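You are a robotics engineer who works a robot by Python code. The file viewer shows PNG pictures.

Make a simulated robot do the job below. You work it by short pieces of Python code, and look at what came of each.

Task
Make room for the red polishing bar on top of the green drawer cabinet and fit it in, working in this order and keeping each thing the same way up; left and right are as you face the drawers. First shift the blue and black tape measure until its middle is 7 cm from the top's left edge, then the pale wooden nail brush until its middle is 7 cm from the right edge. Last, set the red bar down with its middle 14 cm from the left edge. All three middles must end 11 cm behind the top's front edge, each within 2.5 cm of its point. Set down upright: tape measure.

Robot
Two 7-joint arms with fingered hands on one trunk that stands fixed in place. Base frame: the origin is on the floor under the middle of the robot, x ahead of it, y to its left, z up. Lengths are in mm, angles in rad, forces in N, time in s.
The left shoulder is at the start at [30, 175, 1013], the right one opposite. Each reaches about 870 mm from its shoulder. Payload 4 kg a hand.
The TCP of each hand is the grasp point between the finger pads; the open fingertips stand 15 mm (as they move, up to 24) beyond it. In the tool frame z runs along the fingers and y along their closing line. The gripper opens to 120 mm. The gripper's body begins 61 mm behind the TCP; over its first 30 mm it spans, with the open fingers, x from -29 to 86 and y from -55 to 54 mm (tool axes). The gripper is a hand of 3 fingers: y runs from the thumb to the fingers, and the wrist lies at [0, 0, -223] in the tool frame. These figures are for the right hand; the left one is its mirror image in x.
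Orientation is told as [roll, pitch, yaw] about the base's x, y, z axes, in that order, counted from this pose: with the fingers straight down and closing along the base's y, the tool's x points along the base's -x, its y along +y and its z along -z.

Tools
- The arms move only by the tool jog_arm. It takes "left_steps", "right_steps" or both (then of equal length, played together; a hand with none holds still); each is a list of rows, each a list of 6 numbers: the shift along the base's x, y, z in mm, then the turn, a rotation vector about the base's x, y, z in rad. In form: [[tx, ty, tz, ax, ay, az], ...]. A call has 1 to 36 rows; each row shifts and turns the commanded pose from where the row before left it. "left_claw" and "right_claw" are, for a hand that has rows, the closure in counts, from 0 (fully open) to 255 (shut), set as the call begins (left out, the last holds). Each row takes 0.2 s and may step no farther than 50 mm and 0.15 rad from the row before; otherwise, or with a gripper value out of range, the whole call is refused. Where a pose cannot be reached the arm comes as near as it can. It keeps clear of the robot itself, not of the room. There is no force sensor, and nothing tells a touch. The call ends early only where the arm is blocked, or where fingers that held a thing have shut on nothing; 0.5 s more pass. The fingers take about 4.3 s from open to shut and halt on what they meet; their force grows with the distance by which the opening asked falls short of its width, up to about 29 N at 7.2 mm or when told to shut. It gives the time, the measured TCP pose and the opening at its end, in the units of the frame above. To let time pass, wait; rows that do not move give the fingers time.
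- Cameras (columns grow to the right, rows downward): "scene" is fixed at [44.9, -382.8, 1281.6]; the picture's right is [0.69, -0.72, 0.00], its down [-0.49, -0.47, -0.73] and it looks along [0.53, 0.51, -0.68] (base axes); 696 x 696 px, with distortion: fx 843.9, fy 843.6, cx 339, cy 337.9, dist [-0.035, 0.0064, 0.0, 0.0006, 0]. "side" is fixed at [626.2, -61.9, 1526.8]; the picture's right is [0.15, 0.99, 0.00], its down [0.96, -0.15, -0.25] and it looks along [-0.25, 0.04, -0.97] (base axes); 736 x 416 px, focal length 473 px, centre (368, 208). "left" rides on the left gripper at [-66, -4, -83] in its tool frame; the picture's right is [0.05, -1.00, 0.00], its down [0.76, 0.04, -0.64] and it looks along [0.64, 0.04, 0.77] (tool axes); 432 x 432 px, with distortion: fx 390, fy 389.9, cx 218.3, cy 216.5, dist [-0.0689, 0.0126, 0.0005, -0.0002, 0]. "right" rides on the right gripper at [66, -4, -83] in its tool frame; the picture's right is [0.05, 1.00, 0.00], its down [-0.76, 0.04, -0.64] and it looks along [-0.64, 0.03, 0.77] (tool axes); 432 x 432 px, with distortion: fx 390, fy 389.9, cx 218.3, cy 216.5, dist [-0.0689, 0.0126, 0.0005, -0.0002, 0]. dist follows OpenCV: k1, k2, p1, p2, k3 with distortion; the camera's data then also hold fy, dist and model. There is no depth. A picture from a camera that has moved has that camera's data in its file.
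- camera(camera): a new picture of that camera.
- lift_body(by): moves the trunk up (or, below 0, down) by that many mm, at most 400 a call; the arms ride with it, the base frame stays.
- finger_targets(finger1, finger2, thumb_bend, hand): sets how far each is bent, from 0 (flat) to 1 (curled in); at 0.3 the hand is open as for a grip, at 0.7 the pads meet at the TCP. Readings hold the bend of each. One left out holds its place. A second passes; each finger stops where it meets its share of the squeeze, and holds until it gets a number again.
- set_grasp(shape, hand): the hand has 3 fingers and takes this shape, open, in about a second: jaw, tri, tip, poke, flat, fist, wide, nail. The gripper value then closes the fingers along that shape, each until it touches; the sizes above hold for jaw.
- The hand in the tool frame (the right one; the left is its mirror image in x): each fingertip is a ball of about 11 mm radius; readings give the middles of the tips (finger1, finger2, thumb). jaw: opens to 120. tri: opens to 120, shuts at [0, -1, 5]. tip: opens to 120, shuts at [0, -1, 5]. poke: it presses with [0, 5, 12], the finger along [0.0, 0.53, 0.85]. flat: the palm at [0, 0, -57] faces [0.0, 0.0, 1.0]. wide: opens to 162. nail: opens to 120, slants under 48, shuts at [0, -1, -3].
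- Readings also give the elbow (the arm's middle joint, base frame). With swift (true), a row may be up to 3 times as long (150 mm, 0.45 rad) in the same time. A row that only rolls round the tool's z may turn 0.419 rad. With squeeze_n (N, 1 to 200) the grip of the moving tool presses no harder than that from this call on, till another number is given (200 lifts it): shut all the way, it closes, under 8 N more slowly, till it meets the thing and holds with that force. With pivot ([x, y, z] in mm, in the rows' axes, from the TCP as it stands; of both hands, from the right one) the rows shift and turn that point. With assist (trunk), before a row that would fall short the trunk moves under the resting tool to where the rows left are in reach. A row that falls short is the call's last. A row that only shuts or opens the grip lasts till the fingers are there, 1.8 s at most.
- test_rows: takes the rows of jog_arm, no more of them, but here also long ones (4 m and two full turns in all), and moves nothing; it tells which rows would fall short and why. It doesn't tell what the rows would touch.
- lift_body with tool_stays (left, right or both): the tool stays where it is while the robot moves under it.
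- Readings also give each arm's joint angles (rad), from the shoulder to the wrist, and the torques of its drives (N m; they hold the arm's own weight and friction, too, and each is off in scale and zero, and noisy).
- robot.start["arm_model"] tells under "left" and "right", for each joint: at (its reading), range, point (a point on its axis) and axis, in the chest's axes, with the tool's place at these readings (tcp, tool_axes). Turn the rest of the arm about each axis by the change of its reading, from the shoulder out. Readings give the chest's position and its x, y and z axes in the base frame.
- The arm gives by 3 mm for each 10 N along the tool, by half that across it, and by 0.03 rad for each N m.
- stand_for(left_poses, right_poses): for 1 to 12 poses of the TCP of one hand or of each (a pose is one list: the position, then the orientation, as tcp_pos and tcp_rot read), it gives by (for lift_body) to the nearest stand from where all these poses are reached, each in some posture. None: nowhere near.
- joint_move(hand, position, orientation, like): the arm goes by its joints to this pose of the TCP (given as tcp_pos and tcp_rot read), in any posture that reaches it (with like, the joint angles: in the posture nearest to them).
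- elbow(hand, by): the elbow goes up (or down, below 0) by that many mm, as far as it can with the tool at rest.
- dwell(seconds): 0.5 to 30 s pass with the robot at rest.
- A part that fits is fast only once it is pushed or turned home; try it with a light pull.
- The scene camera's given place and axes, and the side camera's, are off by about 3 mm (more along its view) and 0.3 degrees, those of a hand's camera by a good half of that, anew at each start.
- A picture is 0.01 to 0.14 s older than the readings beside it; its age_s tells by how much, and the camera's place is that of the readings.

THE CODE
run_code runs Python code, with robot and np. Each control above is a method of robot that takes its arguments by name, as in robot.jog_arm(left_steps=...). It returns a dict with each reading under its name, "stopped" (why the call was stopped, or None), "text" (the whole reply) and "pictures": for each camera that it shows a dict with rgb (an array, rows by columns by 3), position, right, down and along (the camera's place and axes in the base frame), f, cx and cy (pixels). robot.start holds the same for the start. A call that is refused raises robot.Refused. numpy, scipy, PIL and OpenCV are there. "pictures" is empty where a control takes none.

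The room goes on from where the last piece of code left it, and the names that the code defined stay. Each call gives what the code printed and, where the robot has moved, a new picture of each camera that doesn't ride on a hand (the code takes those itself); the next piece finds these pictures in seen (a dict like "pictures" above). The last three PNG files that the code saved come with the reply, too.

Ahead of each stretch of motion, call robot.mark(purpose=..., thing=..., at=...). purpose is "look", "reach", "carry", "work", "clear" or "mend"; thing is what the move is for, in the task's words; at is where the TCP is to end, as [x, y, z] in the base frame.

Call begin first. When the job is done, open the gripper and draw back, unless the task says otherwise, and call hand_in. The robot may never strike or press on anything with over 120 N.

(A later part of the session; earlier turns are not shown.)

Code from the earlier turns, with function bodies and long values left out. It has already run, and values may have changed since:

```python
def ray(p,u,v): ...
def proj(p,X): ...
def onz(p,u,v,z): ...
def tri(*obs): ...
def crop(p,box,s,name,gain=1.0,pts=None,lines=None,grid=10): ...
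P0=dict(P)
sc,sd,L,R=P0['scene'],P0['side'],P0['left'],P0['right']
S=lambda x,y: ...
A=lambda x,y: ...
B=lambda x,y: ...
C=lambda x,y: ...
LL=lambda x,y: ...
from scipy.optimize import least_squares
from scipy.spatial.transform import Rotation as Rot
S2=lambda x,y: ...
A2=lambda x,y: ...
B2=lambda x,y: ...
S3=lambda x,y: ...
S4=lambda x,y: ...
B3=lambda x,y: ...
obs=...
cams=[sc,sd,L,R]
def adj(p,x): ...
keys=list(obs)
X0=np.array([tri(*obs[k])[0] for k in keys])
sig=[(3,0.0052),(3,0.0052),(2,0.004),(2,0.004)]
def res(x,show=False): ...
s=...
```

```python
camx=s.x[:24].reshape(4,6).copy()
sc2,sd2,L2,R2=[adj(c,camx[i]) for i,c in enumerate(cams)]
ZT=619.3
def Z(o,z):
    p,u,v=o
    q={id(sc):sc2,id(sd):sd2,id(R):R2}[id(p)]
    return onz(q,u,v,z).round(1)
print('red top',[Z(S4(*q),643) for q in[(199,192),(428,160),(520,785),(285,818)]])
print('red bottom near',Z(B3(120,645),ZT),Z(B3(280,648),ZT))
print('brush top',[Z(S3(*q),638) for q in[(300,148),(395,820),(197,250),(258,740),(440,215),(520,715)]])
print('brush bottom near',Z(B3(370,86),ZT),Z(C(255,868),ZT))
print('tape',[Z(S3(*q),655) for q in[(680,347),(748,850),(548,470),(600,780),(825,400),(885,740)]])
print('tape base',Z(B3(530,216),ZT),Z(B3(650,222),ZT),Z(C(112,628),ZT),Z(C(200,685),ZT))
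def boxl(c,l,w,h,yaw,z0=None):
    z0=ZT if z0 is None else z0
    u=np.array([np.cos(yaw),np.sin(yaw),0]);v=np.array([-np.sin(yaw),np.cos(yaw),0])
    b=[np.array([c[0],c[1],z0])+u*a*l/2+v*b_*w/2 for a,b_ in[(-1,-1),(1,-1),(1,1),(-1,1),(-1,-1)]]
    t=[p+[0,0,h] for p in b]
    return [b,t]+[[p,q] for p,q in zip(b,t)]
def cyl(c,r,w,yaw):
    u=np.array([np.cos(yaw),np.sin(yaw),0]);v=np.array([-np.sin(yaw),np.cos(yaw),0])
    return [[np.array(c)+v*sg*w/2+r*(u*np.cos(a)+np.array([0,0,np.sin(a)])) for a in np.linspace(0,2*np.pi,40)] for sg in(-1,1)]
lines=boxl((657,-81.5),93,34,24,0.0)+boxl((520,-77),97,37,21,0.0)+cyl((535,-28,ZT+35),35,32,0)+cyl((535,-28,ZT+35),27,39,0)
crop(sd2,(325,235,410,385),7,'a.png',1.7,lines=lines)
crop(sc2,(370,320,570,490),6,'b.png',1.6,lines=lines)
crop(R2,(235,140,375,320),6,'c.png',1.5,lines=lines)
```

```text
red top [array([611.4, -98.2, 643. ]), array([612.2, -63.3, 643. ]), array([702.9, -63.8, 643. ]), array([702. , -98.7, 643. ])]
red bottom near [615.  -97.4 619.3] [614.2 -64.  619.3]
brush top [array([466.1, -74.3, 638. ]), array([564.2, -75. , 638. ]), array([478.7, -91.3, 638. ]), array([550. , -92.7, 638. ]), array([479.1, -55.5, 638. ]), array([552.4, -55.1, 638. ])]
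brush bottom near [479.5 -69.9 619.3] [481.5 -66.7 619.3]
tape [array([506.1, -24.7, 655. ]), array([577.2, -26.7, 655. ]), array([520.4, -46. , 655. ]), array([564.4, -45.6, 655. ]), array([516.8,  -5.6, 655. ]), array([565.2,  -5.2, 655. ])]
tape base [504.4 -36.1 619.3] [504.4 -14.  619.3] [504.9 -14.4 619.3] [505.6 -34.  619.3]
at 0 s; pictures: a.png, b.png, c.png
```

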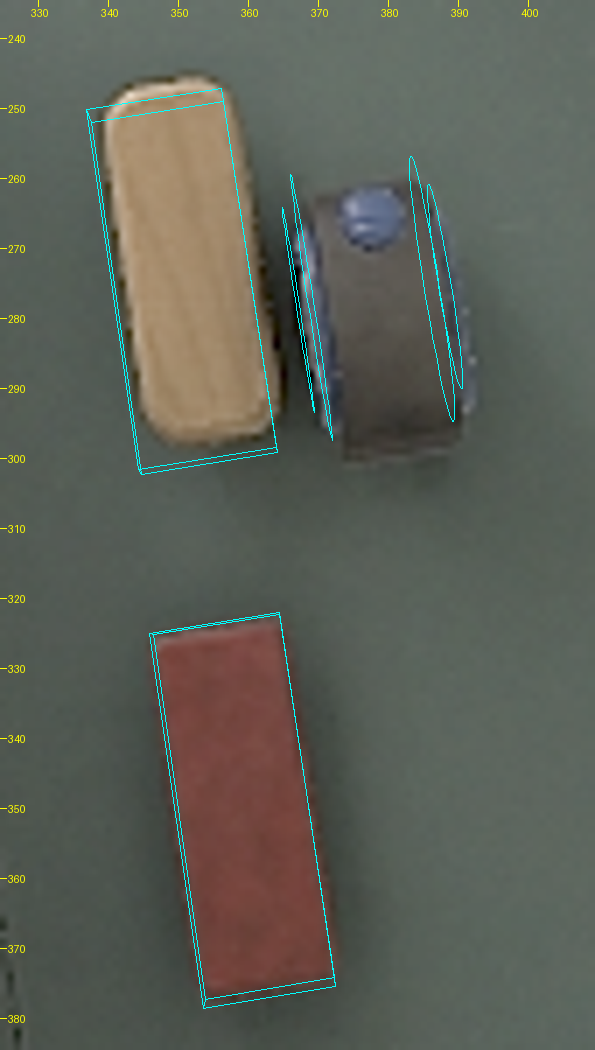

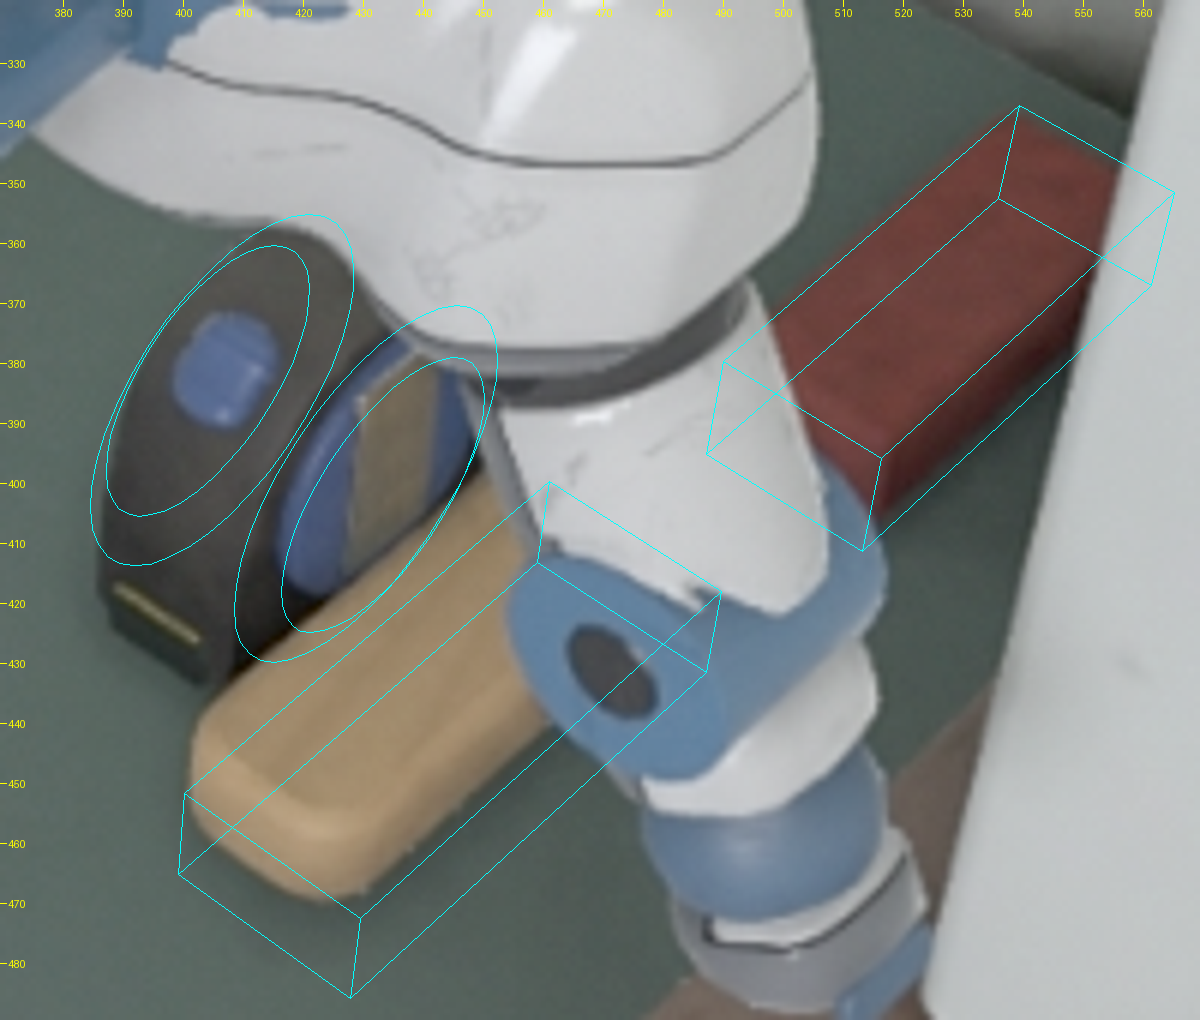

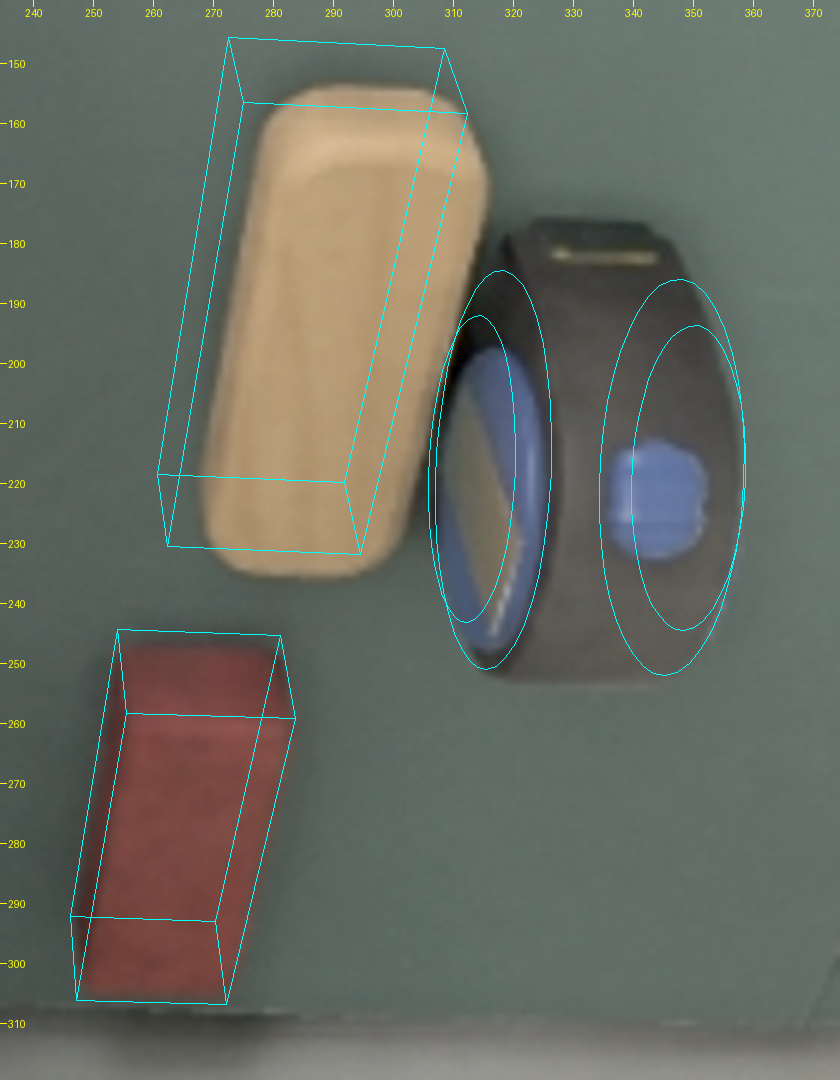

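```python
def rbox_pts(c,l,w,z0,z1,yaw,rc,re):
    u=np.array([np.cos(yaw),np.sin(yaw),0]);v=np.array([-np.sin(yaw),np.cos(yaw),0])
    pts=[]
    for sx in(-1,1):
      for sy in(-1,1):
        for a in np.linspace(0,np.pi/2,6):
          for b in np.linspace(0,np.pi/2,4):
            rr=rc-re+re*np.cos(b)
            xy=u*sx*(l/2-rc+rr*np.cos(a))+v*sy*(w/2-rc+rr*np.sin(a))+[c[0],c[1],0]
            pts.append(xy+[0,0,z1-re+re*np.sin(b)]);pts.append(xy+[0,0,z0+re-re*np.sin(b)])
    return np.array(pts)
from scipy.spatial import ConvexHull
def sdist(p,pts,uv):
    h=ConvexHull(proj(p,pts)); return (np.array(uv)@h.equations[:,:2].T+h.equations[:,2]).max(1)
bo=[(sd2,[S3(*q)[1:] for q in[(300,148),(395,820),(197,250),(258,740),(440,215),(520,715),(225,500),(478,450),(215,180),(410,160),(290,805),(505,785)]]),
    (R2,[B3(*q)[1:] for q in[(370,86),(280,104),(258,150),(230,305),(203,470),(215,555),(300,577),(385,558),(415,480),(489,185),(465,112),(480,240)]]),
    (sc2,[C(*q)[1:] for q in[(192,770),(200,722),(250,662),(350,578),(470,485),(205,828),(255,868),(325,900),(385,875),(450,815),(540,732)]])]
def f(x):
    pts=rbox_pts(x[:2],x[2],x[3],x[4],x[5],x[6],x[7],x[8])
    return np.r_[np.concatenate([sdist(p,pts,uv) for p,uv in bo]),(x[8]-4)*0.3]
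sb=least_squares(f,[516,-74,97,37,631,650,0,11,4],x_scale=[1,1,1,1,1,1,.02,1,1])
print(sb.x.round(2),np.abs(sb.fun).max())
x=sb.x
lines=boxl((657,-81),91,34,24,0.0)+boxl(x[:2],x[2],x[3],x[5]-x[4],x[6],x[4])+cyl((541,-25.5,ZT+35),35,32,-0.02)+cyl((541,-25.5,ZT+35),26,40,-0.02)
crop(sd2,(325,235,410,385),7,'a.png',1.7,lines=lines)
crop(sc2,(370,320,570,490),6,'b.png',1.6,lines=lines)
crop(R2,(235,140,375,320),6,'c.png',1.5,lines=lines)
```

```text
[516.53 -73.38  94.68  36.35 634.73 655.52  -0.    11.57   4.01] 0.9451196160603104
at 0 s; pictures: a.png, b.png, c.png
```

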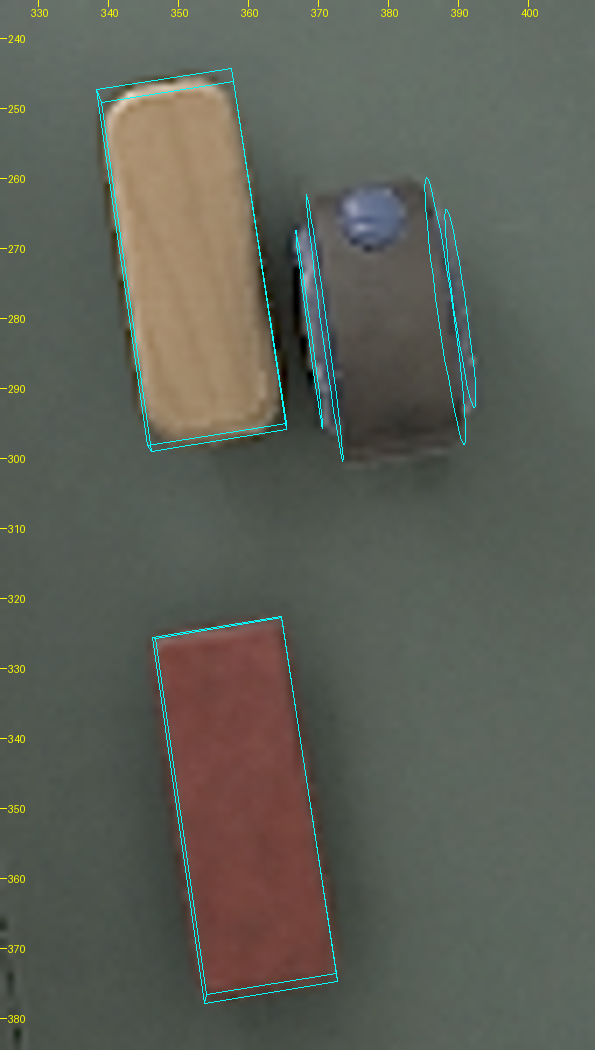

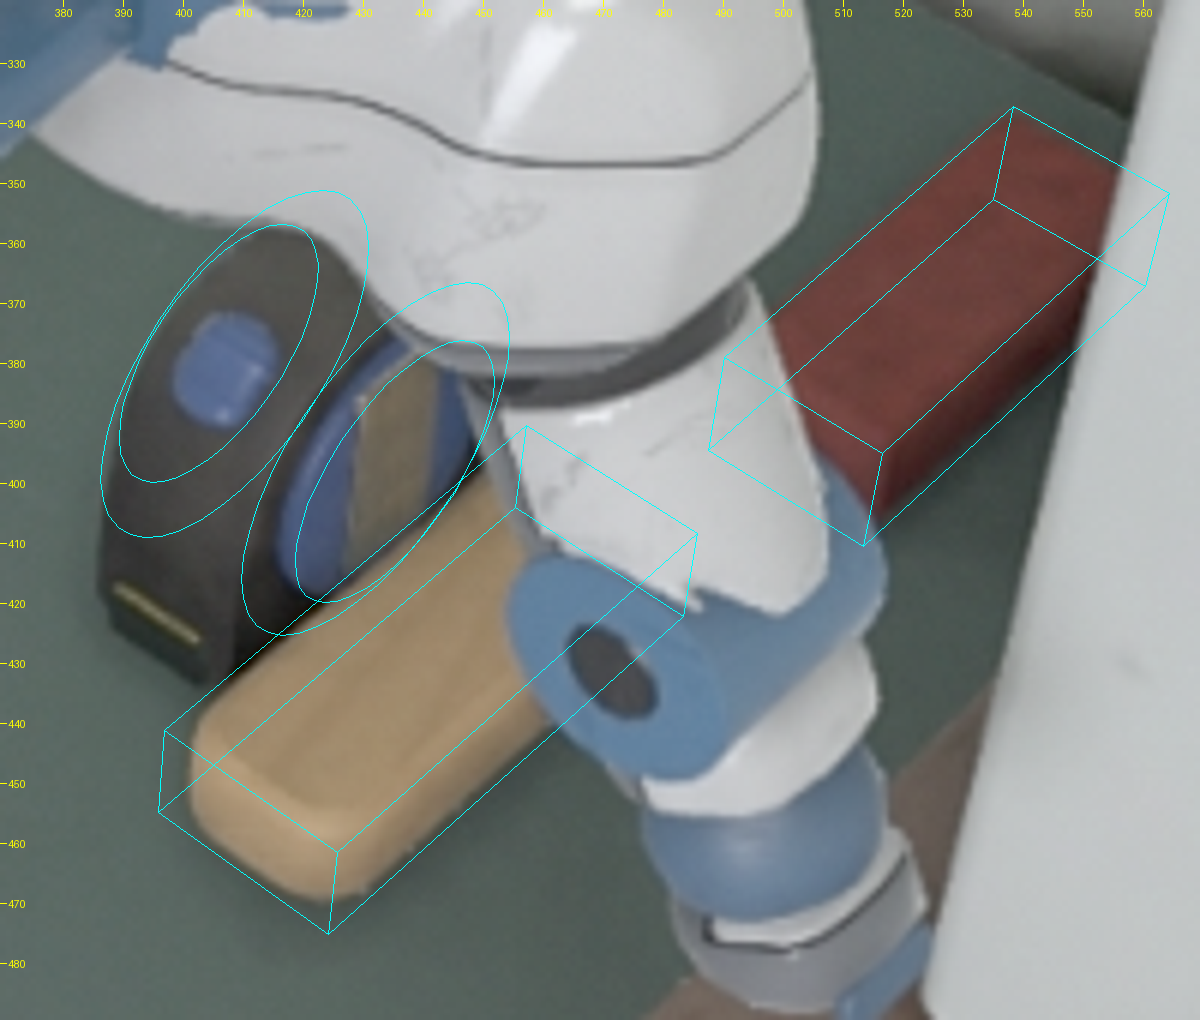

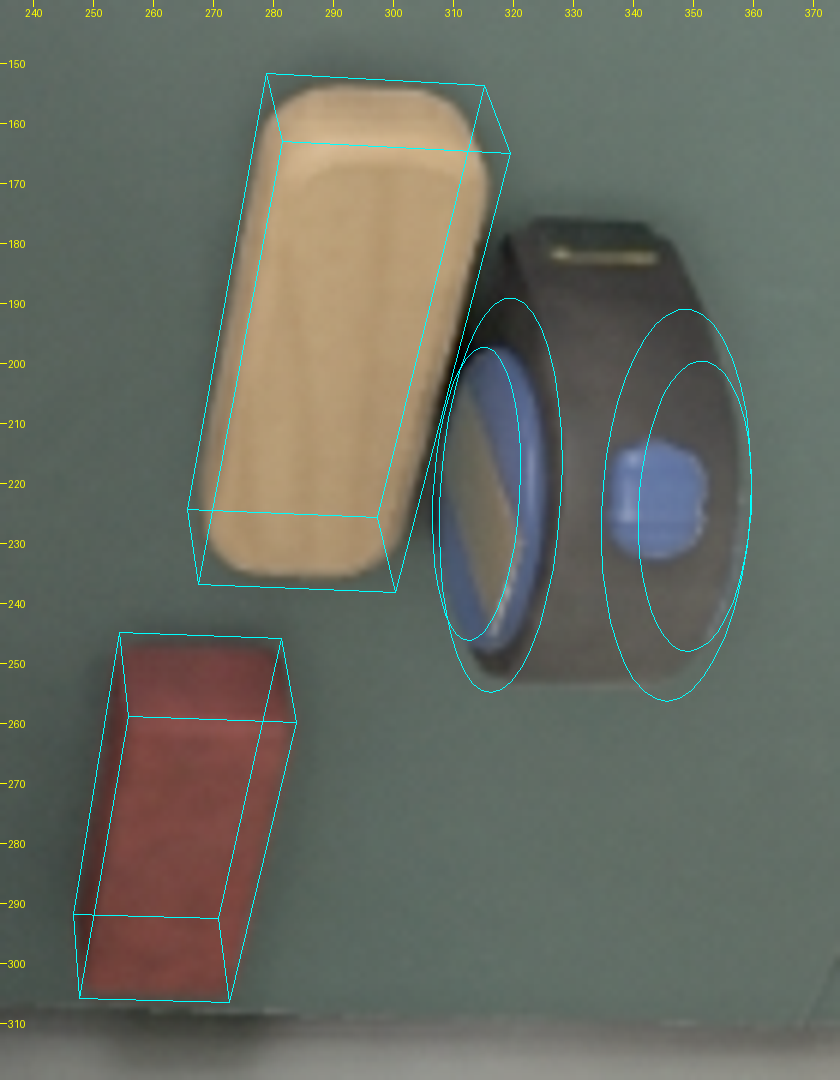

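```python
print('wall',onz(sd2,470,353,0),onz(sd2,580,334,0),onz(sd2,540,160,0))
print('wall corner top skirting',tri((sd2,595,335),(sc2,226,375)))
AM=robot.start['arm_model']
def fk(h,q,chest=(0,0,1013.3)):
    m=AM[h];Rm=np.eye(3);t=np.zeros(3);pts=[]
    for i in range(7):
        p=np.array(m['point'][i]);a=np.array(m['axis'][i]);a=a/np.linalg.norm(a)
        pts.append(Rm@p+t)
        Ri=Rot.from_rotvec(a*(q[i]-m['at'][i])).as_matrix()
        t=t+Rm@(p-Ri@p);Rm=Rm@Ri
    return np.array(pts)+chest,Rm@np.array(m['tcp'])+t+chest,Rm@np.array(m['tool_axes']).T
R0=np.diag([-1.,1,-1])
def ik(h,pos,Rt,q0):
    q=np.array(q0,float)
    for it in range(200):
        pts,t,Rm=fk(h,q)
        e=np.r_[(pos-t)/300,Rot.from_matrix(Rt@Rm.T).as_rotvec()]
        if np.linalg.norm(e)<1e-4:break
        J=np.zeros((6,7))
        for i in range(7):
            d=q.copy();d[i]+=1e-4;_,t2,R2_=fk(h,d)
            J[:,i]=np.r_[(t2-t)/300,Rot.from_matrix(R2_@Rm.T).as_rotvec()]/1e-4
        e*=min(1,0.05/np.linalg.norm(e))
        q+=J.T@np.linalg.solve(J@J.T+1e-5*np.eye(6),e)
    return q
def dbox(P_,lo,hi): return np.linalg.norm(np.maximum(0,np.maximum(np.array(lo)-P_,P_-np.array(hi))),axis=1).min()
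for h in('left','right'):
    q=AM[h]['at']
    for pos in[(540,-25,678),(450,42,678),(516,-73,655),(450,-100,655),(450,-100,730),(657,-81,645),(450,-33,645)]:
        q=ik(h,np.array(pos,float),R0,q);pts,t,_=fk(h,q)
        seg=np.concatenate([np.linspace(pts[3],pts[4],10),np.linspace(pts[4],pts[5],20),np.linspace(pts[5],t,20)])
        print(h,pos,q.round(2),'elbow',pts[3].round(0),'whitebox',dbox(seg,(394,-600,800),(567,-227,985)).round(0),'righthand',dbox(seg,(256,-245,865),(374,-80,1100)).round(0))
print(robot.stand_for(left_poses=[[540,-25,678,0,0,0],[450,42,678,0,0,0],[516,-73,655,0,0,0],[450,-100,655,0,0,0],[657,-81,645,0,0,0],[450,-33,645,0,0,0]])['text'])
print(robot.test_rows(left_steps=[[27,-228,-180,0,0,0],[0,0,-70,0,0,0],[-90,67,0,0,0,0],[66,-115,-23,0,0,0],[-66,-27,0,0,0,0],[207,19,-10,0,0,0]])['text'])
crop(sd,(440,0,736,300),3.5,'a.png',1.4,grid=20)
crop(sc,(220,0,560,510),2.2,'b.png',1.2,grid=20)
```

```text
wall [742.41219233 242.24067374   0.        ] [740.65812966 593.95995526   0.        ] [159.31463232 612.87495417   0.        ]
wall corner top skirting (array([743.7, 596.7,  92. ]), [0.5, 0.5])
left (540, -25, 678) [-0.34  1.29 -0.09  1.26 -0.37  0.74  2.17] elbow [ 341.   95. 1105.] whitebox 202.0 righthand 139.0
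left (450, 42, 678) [-0.36  1.07 -0.2   1.8  -0.43  0.41  2.24] elbow [ 321.  124. 1170.] whitebox 269.0 righthand 144.0
left (516, -73, 655) [-0.42  1.37 -0.1   1.24 -0.36  0.7   2.26] elbow [ 335.   60. 1090.] whitebox 154.0 righthand 96.0
left (450, -100, 655) [-0.56  1.31 -0.12  1.49 -0.35  0.55  2.4 ] elbow [ 313.   32. 1121.] whitebox 127.0 righthand 43.0
left (450, -100, 730) [-0.59  1.13 -0.11  1.56 -0.34  0.66  2.39] elbow [ 295.   50. 1175.] whitebox 127.0 righthand 42.0
left (657, -81, 645) [-2.17  2.71 -1.32  9.2  -1.16 -1.54 -2.37] elbow [-16. -51. 771.] whitebox 395.0 righthand 195.0
left (450, -33, 645) [-1.21  2.35 -1.72  7.92 -1.13 -1.61 -1.91] elbow [ 149. -104.  871.] whitebox 165.0 righthand 3.0
right (540, -25, 678) [-0.25  1.22 -0.09  1.36 -0.41  0.69 -1.01] elbow [ 345. -129. 1117.] whitebox 151.0 righthand 0.0
right (450, 42, 678) [-0.48  1.17 -0.14  1.66 -0.41  0.5  -0.78] elbow [ 316.  -74. 1154.] whitebox 220.0 righthand 34.0
right (516, -73, 655) [-0.19  1.17 -0.12  1.51 -0.46  0.55 -1.03] elbow [ 346. -156. 1122.] whitebox 114.0 righthand 0.0
right (450, -100, 655) [-0.23  1.07 -0.21  1.83 -0.5   0.34 -0.97] elbow [ 332. -161. 1157.] whitebox 103.0 righthand 2.0
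right (450, -100, 730) [-0.26  0.87 -0.17  1.9  -0.48  0.47 -0.99] elbow [ 300. -179. 1211.] whitebox 114.0 righthand 13.0
right (657, -81, 645) [-0.05  1.82  0.21  0.02 -0.57  1.34 -1.42] elbow [ 342. -112.  912.] whitebox 112.0 righthand 0.0
right (450, -33, 645) [-0.35  2.58  0.25 -1.3  -0.5   1.86 -1.57] elbow [164. -17. 751.] whitebox 194.0 righthand 50.0
by: None
left hand would fall short: row 6 (row 6: the arm is stretched; short by 56.0 mm and 0.0 rad; no clear posture reaches the last pose from here; with assist the robot looks for a place from which the rows are in reach)
left fingertips at the last pose, as now bent (base frame): [[672.0, -11.0, 639.0], [642.0, -11.0, 639.0], [657.0, -154.0, 641.0]]
at 0 s; pictures: scene, side, a.png, b.png
```

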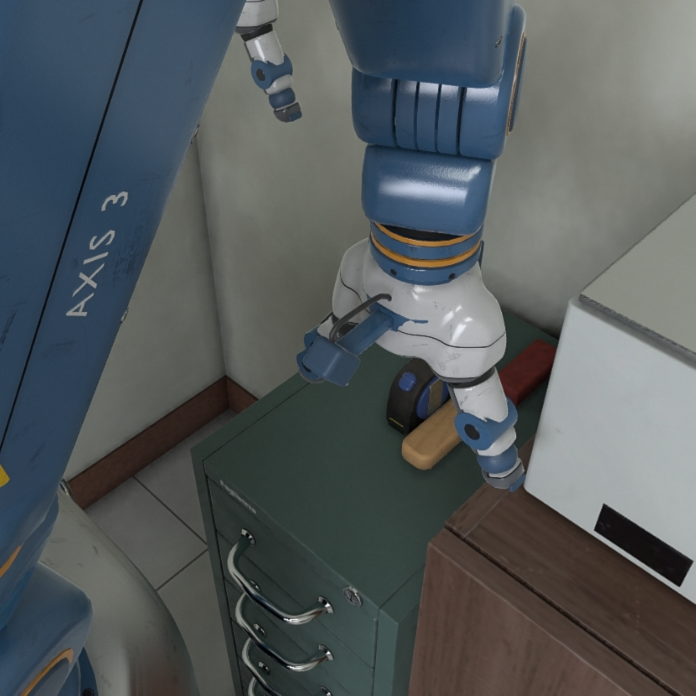

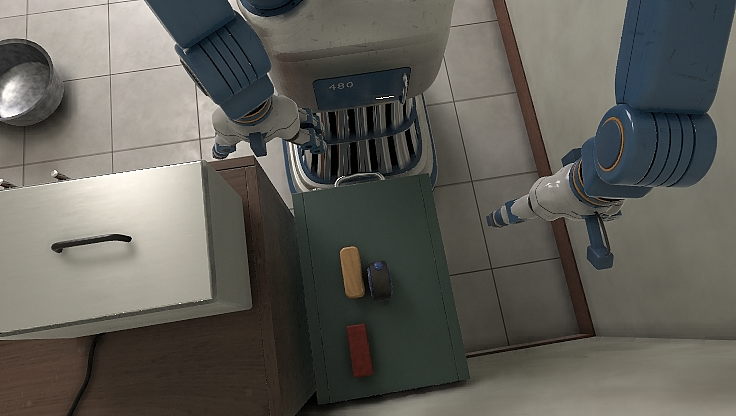

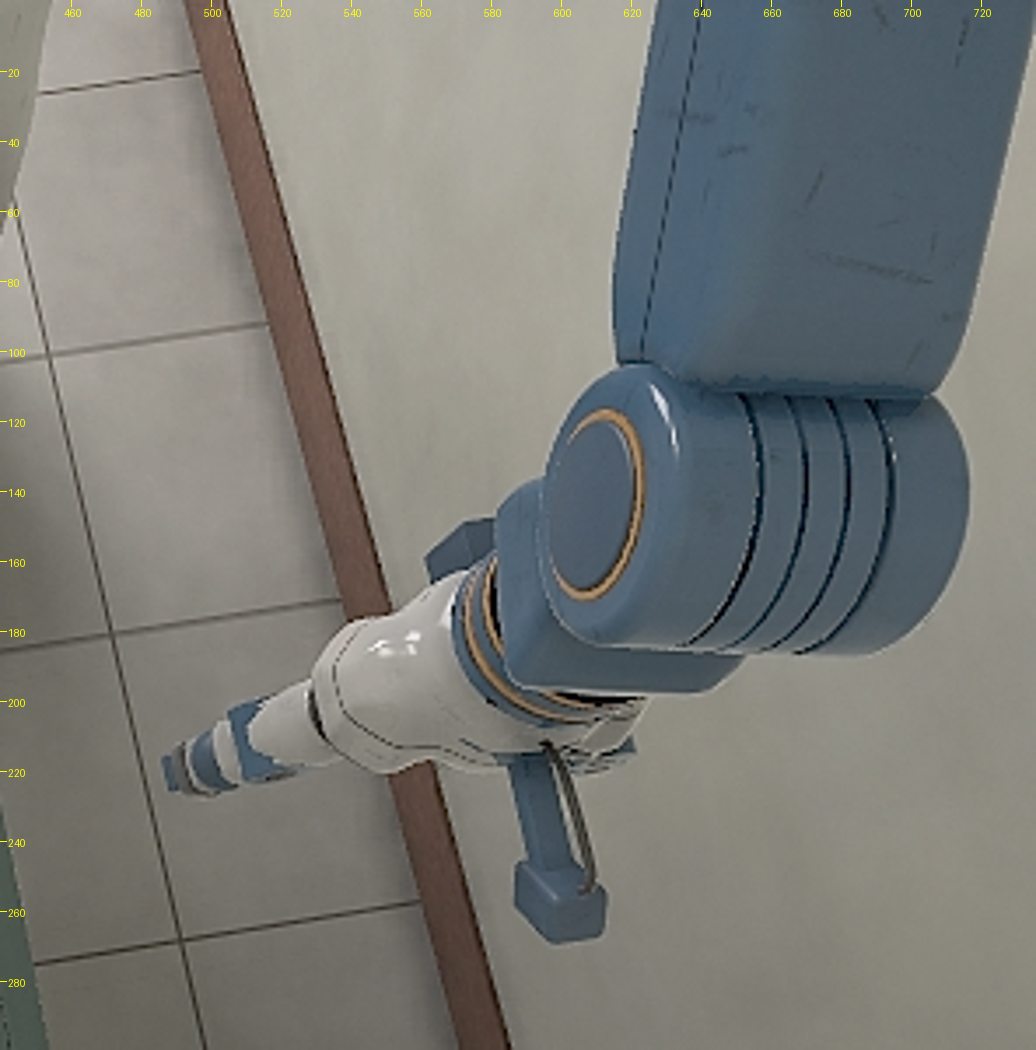

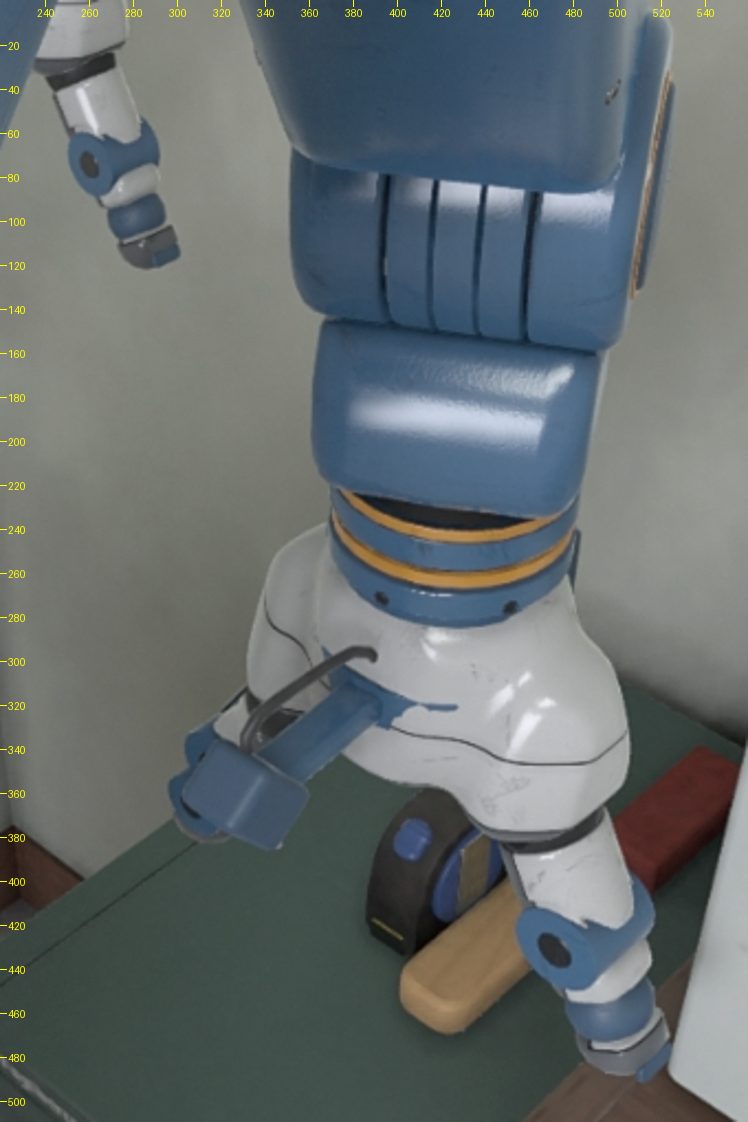

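```python
cmd={'p':np.array(robot.start['right_tcp_pos'],float),'R':Rot.identity()}
def bez(C_,t):
    Q=np.array(C_,float)
    while len(Q)>1: Q=Q[:-1]*(1-t)+Q[1:]*t
    return Q[0]
def plan(ctrl,n,rot=None):
    C_=[cmd['p']]+[np.array(c,float) for c in ctrl]
    dense=np.array([bez(C_,t) for t in np.linspace(0,1,400)])
    sl=np.r_[0,np.cumsum(np.linalg.norm(np.diff(dense,axis=0),axis=1))]
    tt=np.linspace(0,1,n+1); e=(1-np.cos(np.pi*tt))/2
    pts=np.stack([np.interp(e*sl[-1],sl,dense[:,i]) for i in range(3)],1)
    Rt=cmd['R'] if rot is None else Rot.from_euler('xyz',rot)
    rv=(Rt*cmd['R'].inv()).as_rotvec()
    rows=np.c_[np.diff(pts,axis=0),np.outer(np.diff(e),rv)]
    return rows.tolist(),pts,Rt
def show(r):
    print('stopped',r['stopped'],'t',r['time'])
    for k in('right_tcp_pos','right_tcp_rot','right_width','right_bend','right_fingertips','right_joint angles','right_joint torques','right_elbow','chest position'): print(' ',k,r.get(k))
    Rm=Rot.from_euler('xyz',r['right_tcp_rot']).as_matrix()@R0
    print('  tips base',(np.array(r['right_fingertips'])@Rm.T+r['right_tcp_pos']).round(1).tolist())
def go(ctrl,n,rot=None,**kw):
    global last
    rows,pts,Rt=plan(ctrl,n,rot)
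    last=robot.jog_arm(right_steps=rows,**kw)
    cmd['p']=pts[-1];cmd['R']=Rt
    show(last);return last
claw=lambda w:int(round(255*(1-w/120)))
ctrl=[(360,-70,880),(538,-25.5,830),(538,-25.5,730)]
rows,pts,_=plan(ctrl,12)
print(pts.round(0))
t=robot.test_rows(right_steps=rows);print(t['text'])
if 'fall short' not in t['text']:
    robot.mark(purpose='reach',thing='tape measure',at=[540,-25.5,678])
    go(ctrl,12,right_claw=claw(62))
    R1=robot.camera(camera='right')['pictures']['right']
    crop(R1,(0,0,432,432),2.4,'a.png',1.3,grid=20,lines=lines)
```

```text
[[ 342. -161.  886.]
 [ 343. -156.  885.]
 [ 349. -141.  884.]
 [ 362. -121.  879.]
 [ 384.  -98.  872.]
 [ 414.  -77.  860.]
 [ 446.  -59.  843.]
 [ 479.  -45.  823.]
 [ 507.  -35.  799.]
 [ 526.  -29.  774.]
 [ 535.  -26.  751.]
 [ 538.  -26.  735.]
 [ 538.  -26.  730.]]
every row is in reach
right fingertips at the last pose, as now bent (base frame): [[523.0, 45.0, 726.0], [553.0, 45.0, 726.0], [538.0, -97.0, 728.0]]
stopped None t 3.5
  right_tcp_pos [538.1, -25.3, 730.8]
  right_tcp_rot [0.001, -0.001, -0.001]
  right_width 62.0
  right_bend [0.49, 0.49, 0.5]
  right_fingertips [[14.1, 41.3, 4.3], [-14.9, 42.2, 5.6], [0.0, -43.5, 3.1]]
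  right_joint angles [-0.278, 1.098, -0.072, 1.417, -0.408, 0.757, -1.011]
  right_joint torques [-6.49, -17.6, 1.56, -4.89, -0.01, 0.13, -0.02]
  right_elbow [330.3, -137.3, 1153.9]
  chest position [-0.6, -0.8, 1013.3]
  tips base [[524.0, 16.0, 726.5], [553.0, 16.9, 725.3], [538.1, -68.8, 727.7]]
at 4 s; pictures: scene, side, a.png
```

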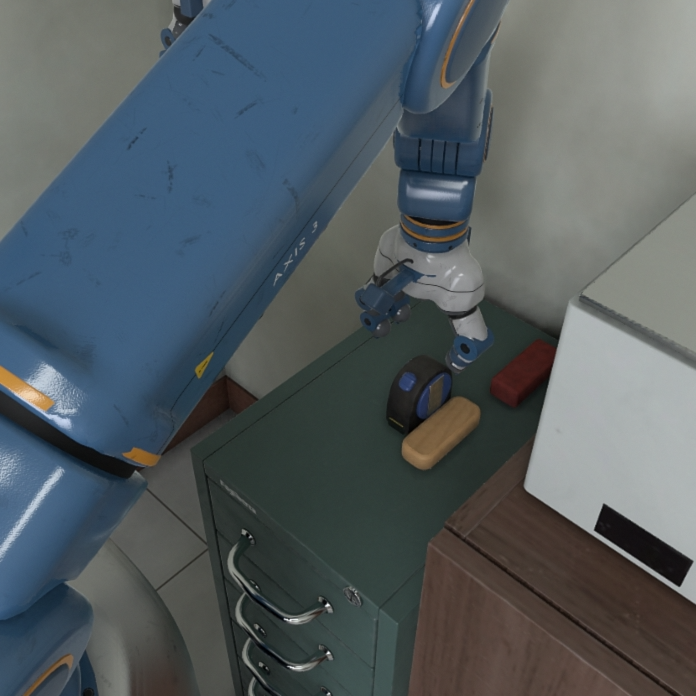

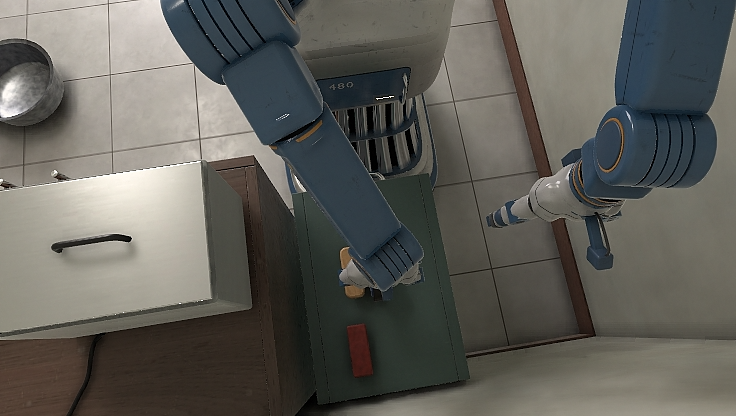

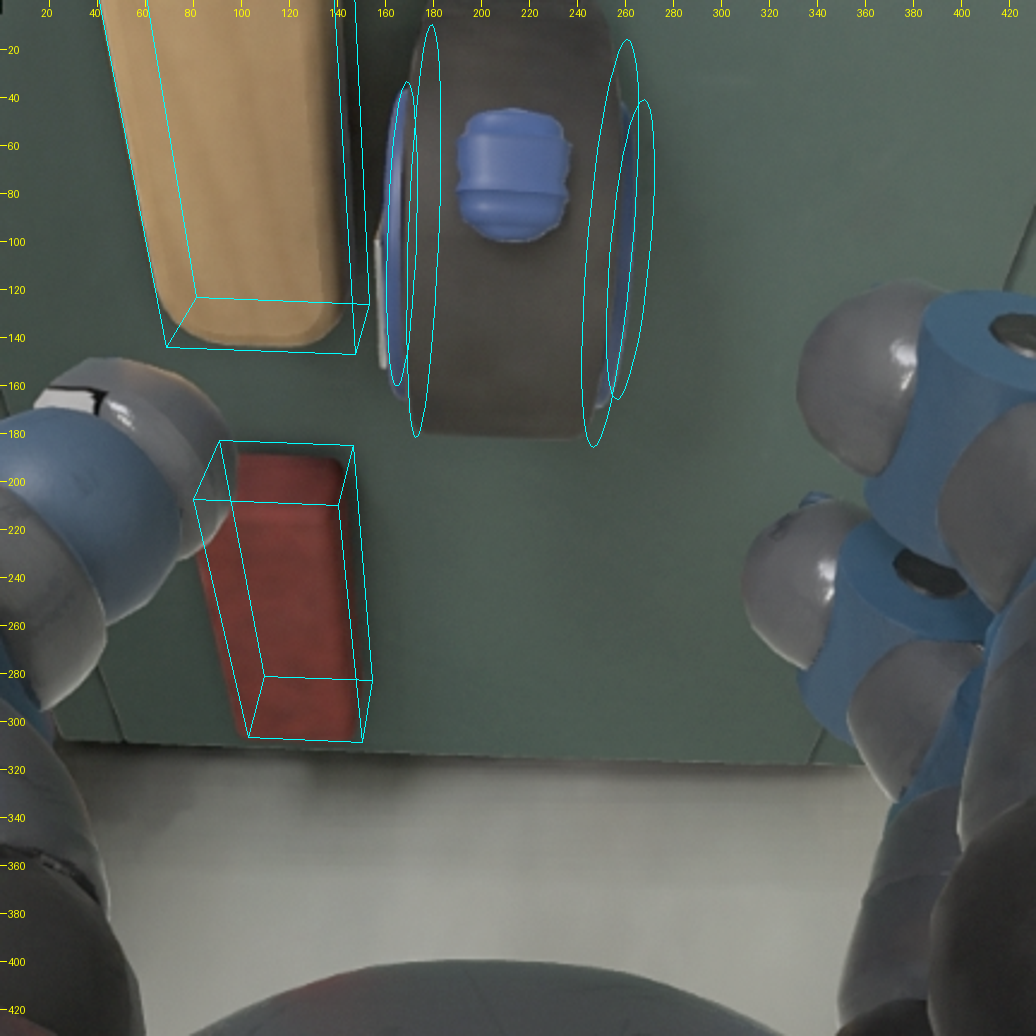

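```python
def hand():
    p=robot.camera(camera='right')['pictures']['right']
    x=camx[3].copy();M=cmd['R'].as_matrix()
    return adj(p,np.r_[M@x[:3],M@x[3:]])
def scene(): return adj(robot.camera(camera='scene')['pictures']['scene'],camx[0])
def side(): return adj(robot.camera(camera='side')['pictures']['side'],camx[1])
h1=hand();s1=scene()
def tips(r):
    Rm=Rot.from_euler('xyz',r['right_tcp_rot']).as_matrix()@R0
    return np.array(r['right_fingertips'])@Rm.T+r['right_tcp_pos']
top=[[(340,108.4,ZT),(738,108.8,ZT),(738.7,-169.6,ZT),(341,-169.6,ZT),(340,108.4,ZT)]]
crop(h1,(0,0,432,432),2.4,'a.png',1.3,grid=20,lines=lines+[top[0][1:3]],pts=tips(last))
crop(s1,(340,240,570,480),5,'b.png',1.5,pts=tips(last),lines=lines[6:12])
def onx(p,u,v,x):
    o,d=ray(p,u,v); return o+d*(x-o[0])/d[0]
```

```text
at 4 s; pictures: a.png, b.png
```

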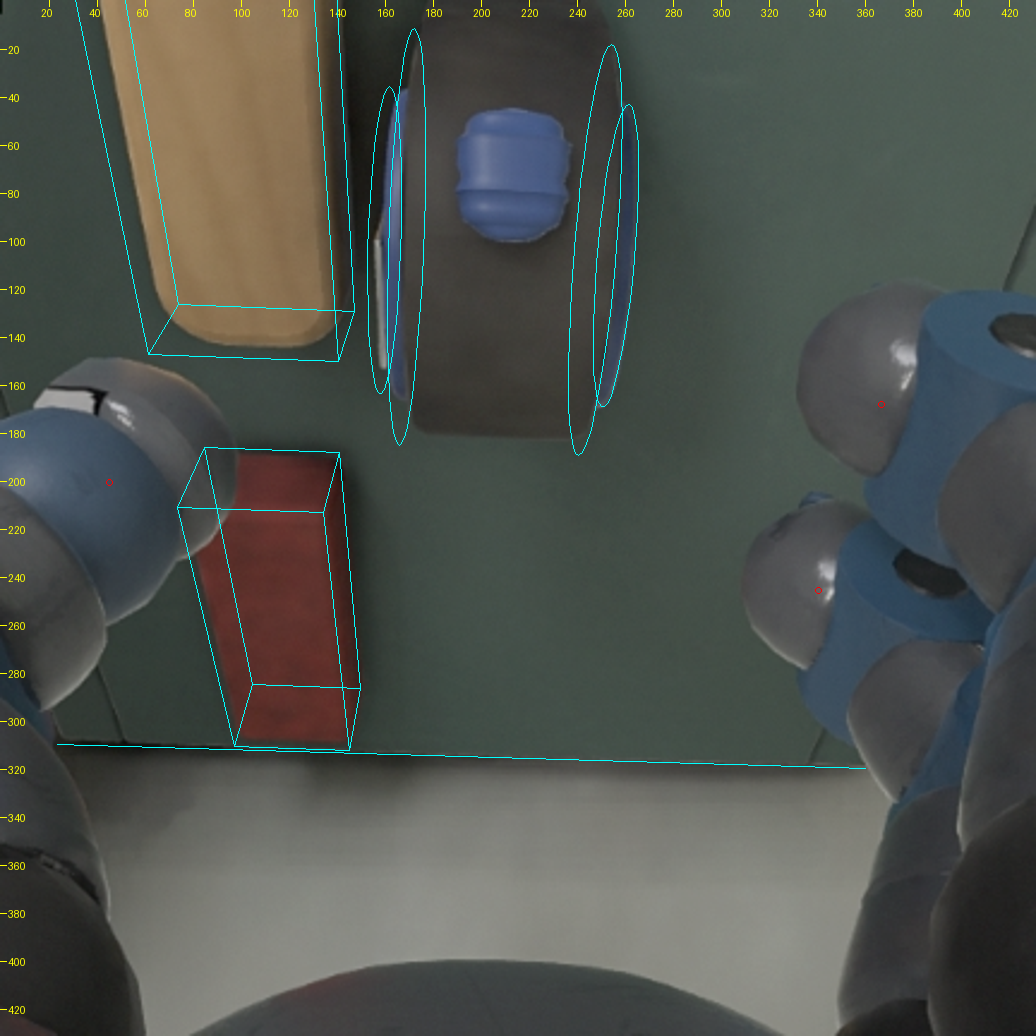

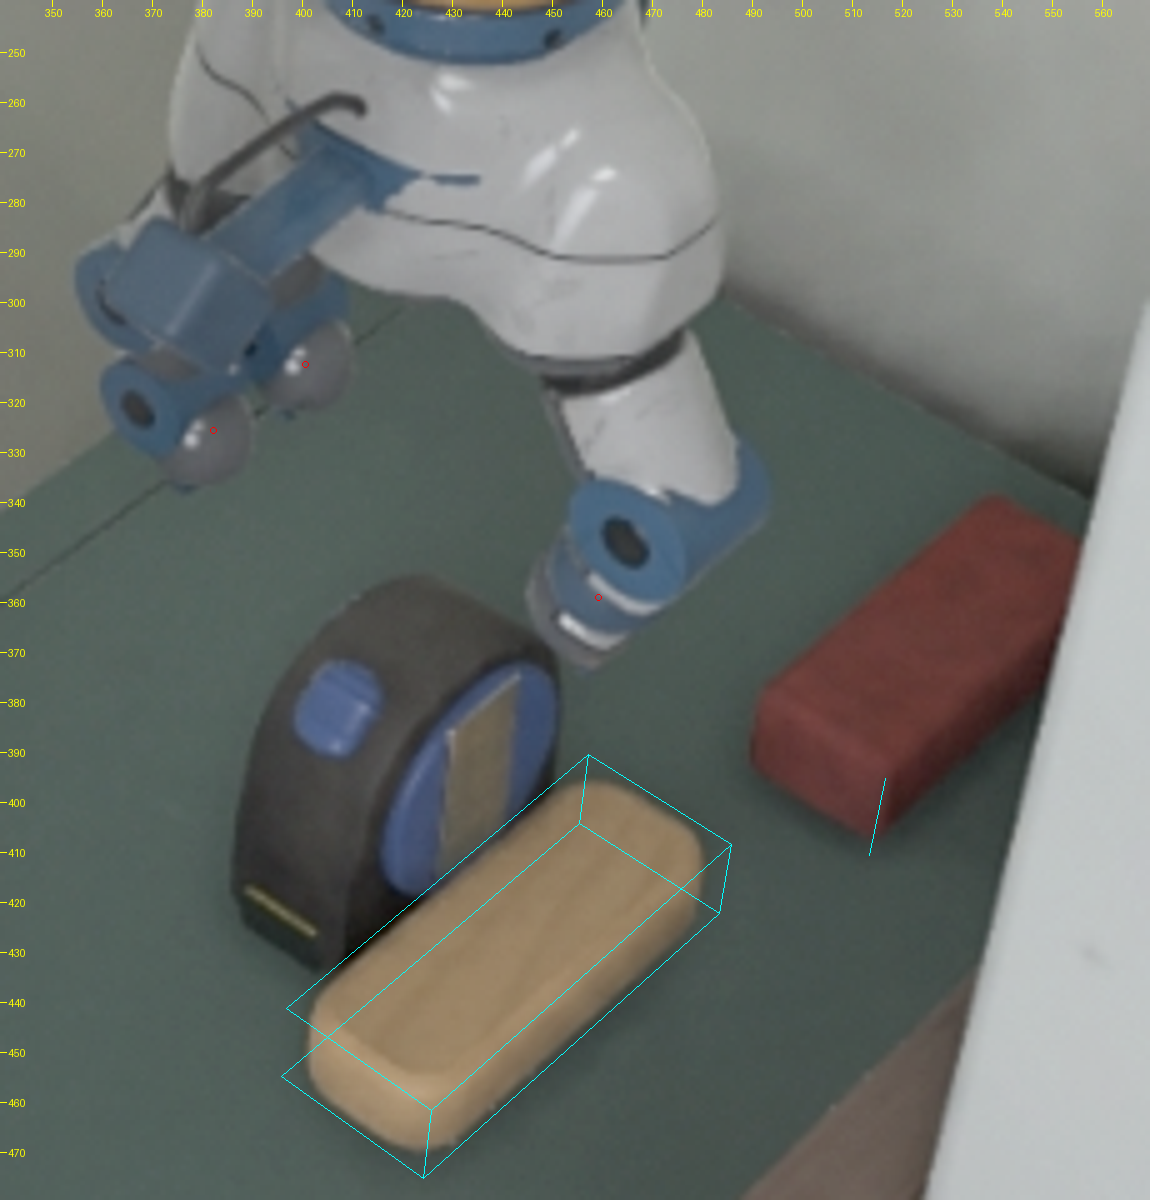

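```python
H=lambda x,y:(x/2.4-0.5,y/2.4-0.5)
D=lambda x,y:(340+x/5-0.5,240+y/5-0.5)
print('clip',tri((s1,*D(451,733)),(h1,*H(377,238)),(R2,*B3(522,540)[1:])),tri((s1,*D(518,677)),(h1,*H(384,367)),(R2,*B3(492,635)[1:])))
print('thumb knuckle',onx(s1,*D(627,541),538-16),'finger knuckles',onx(s1,*D(138,410),538-27),onx(s1,*D(117,305),538-28))
bo2=bo+[(s1,[D(*q) for q in[(595,781),(640,793),(690,830),(703,860),(697,910),(670,945),(560,795)]]),(h1,[H(*q) for q in[(260,346),(180,331),(155,285),(103,10),(325,337),(343,290),(335,10)]])]
def f2(x):
    pts=rbox_pts(x[:2],x[2],x[3],x[4],x[5],x[6],x[7],x[8])
    return np.r_[np.concatenate([sdist(p,pts,uv)*(0.3 if p is h1 else 1) for p,uv in bo2]),(x[8]-4)*0.3]
sb=least_squares(f2,sb.x,x_scale=[1,1,1,1,1,1,.02,1,1]);print('brush',sb.x.round(2),np.abs(sb.fun).max())
ro=[(s1,[D(*q) for q in[(995,495),(880,585),(765,682),(750,755),(810,805),(875,838),(970,755),(1045,518)]]),
    (sd2,[S4(*q)[1:] for q in[(310,172),(400,806),(205,260),(270,730),(440,230),(512,700)]]),
    (R2,[B3(*q)[1:] for q in[(195,645),(113,665),(77,920),(83,985),(160,996),(235,985),(293,725),(282,660)]]),
    (h1,[H(*q) for q in[(290,456),(345,480),(360,670),(352,735),(295,741),(232,725),(200,570)]])]
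def f3(x):
    pts=rbox_pts(x[:2],x[2],x[3],x[4],x[5],x[6],x[7],x[7])
    return np.r_[np.concatenate([sdist(p,pts,uv)*(0.3 if p is h1 else 1) for p,uv in ro]),(x[7]-3)*0.3]
sr=least_squares(f3,[657,-81,91,34,ZT,ZT+24,0,3],x_scale=[1,1,1,1,1,1,.02,1]);print('red',sr.x.round(2),np.abs(sr.fun).max())
for ps in ([657,-81,638,0,0,1.571],[657,-81,638,0,0,-1.571],[657,-81,690,0,0,1.571]):
    print(ps,robot.stand_for(right_poses=[ps,[450,-31.5,638,0,0,ps[5]]])['text'])
```

```text
clip (array([529.3, -44.2, 679.1]), [0.6, 0.7, 0.4]) (array([551.5, -44. , 678.6]), [0.5, 0.7, 0.6])
thumb knuckle [522.         -83.44262776 762.9956993 ] finger knuckles [511.          24.74558371 734.99177408] [510.          30.09865476 759.38994448]
brush [516.99 -72.98  95.12  36.14 633.96 654.42  -0.    11.75   4.07] 1.3574692849182128
red [657.29 -80.59  90.98  35.6  619.17 645.12   0.     4.88] 0.8479306996044897
[657, -81, 638, 0, 0, 1.571] by: None
[657, -81, 638, 0, 0, -1.571] by: None
[657, -81, 690, 0, 0, 1.571] by: None
at 4 s; pictures: scene, side
```

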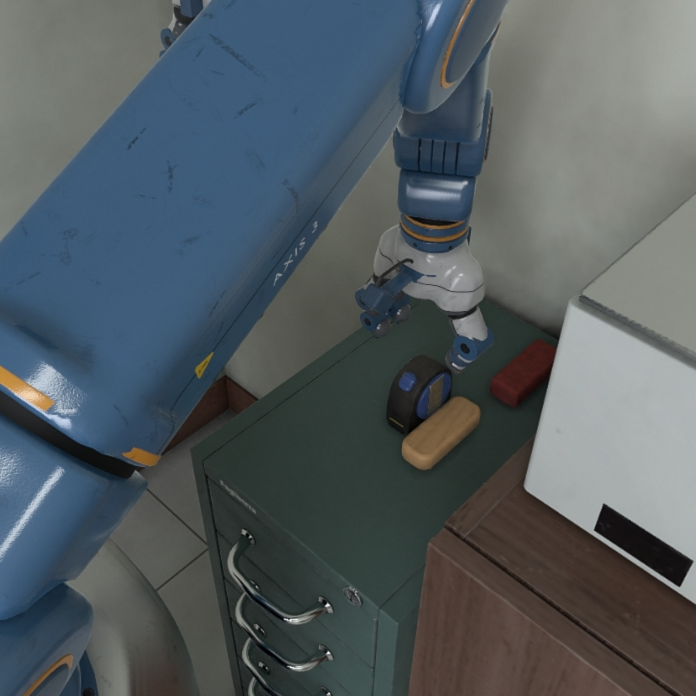

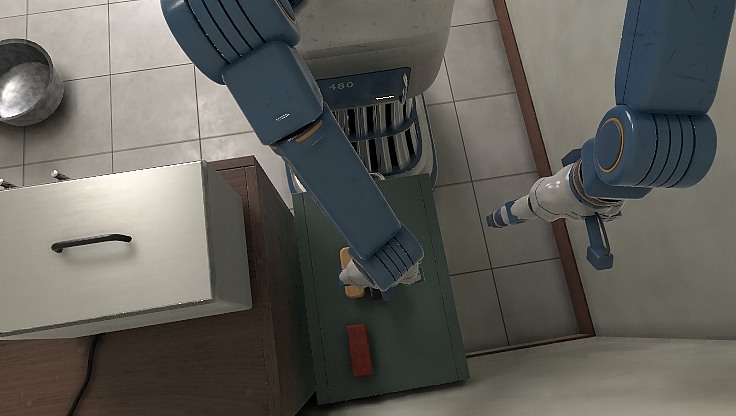

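```python
q=np.array(AM['right']['at'])
for e in (0.035,0.2,0.3,0.4,0.5,0.6,0.7,0.8):
    q[3]=e;pts,_,_=fk('right',q);print(e,np.linalg.norm(pts[5]-pts[1]).round(1),end='; ')
print()
def RR(lean,yaw,side_=0): return Rot.from_rotvec([side_,-lean,0])*Rot.from_rotvec([0,0,yaw])
for yaw in(1.571,-1.571):
  for lean in(0.0,0.03,0.06,0.09,0.12,0.15,0.2):
    Rt=RR(lean,yaw);e=Rt.as_euler('xyz')
    a=robot.stand_for(right_poses=[[657,-80.5,638,*e]])['text']
    d=np.array([657,-80.5,690])-cmd['p']
    b=robot.test_rows(right_steps=[[*d,*Rt.as_rotvec()],[0,0,-52,0,0,0]])['text'].split('\n')[0]
    print(yaw,lean,a,'|',b)
```

```text
0.035 641.2; 0.2 644.0; 0.3 643.6; 0.4 641.6; 0.5 638.0; 0.6 632.7; 0.7 626.0; 0.8 617.6; 
1.571 0.0 by: None | right hand would fall short: row 2 (row 2: the arm is stretched; short by 26.0 mm and 0.0 rad; the last pose is in reach with the trunk moved by -50.0 mm; with assist the robot looks for a place from which the rows are in reach)
1.571 0.03 by: None | every row is in reach
1.571 0.06 by: None | every row is in reach
1.571 0.09 by: None | every row is in reach
1.571 0.12 by: None | every row is in reach
1.571 0.15 by: None | every row is in reach
1.571 0.2 by: 0.0 | every row is in reach
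-1.571 0.0 by: None | right hand would fall short: row 2 (row 2: the arm is stretched; short by 26.0 mm and 0.0 rad; the last pose is in reach with the trunk moved by -50.0 mm; with assist the robot looks for a place from which the rows are in reach)
-1.571 0.03 by: None | every row is in reach
-1.571 0.06 by: None | every row is in reach
-1.571 0.09 by: None | every row is in reach
-1.571 0.12 by: None | every row is in reach
-1.571 0.15 by: None | every row is in reach
-1.571 0.2 by: 0.0 | every row is in reach
at 4 s; pictures: scene, side
```

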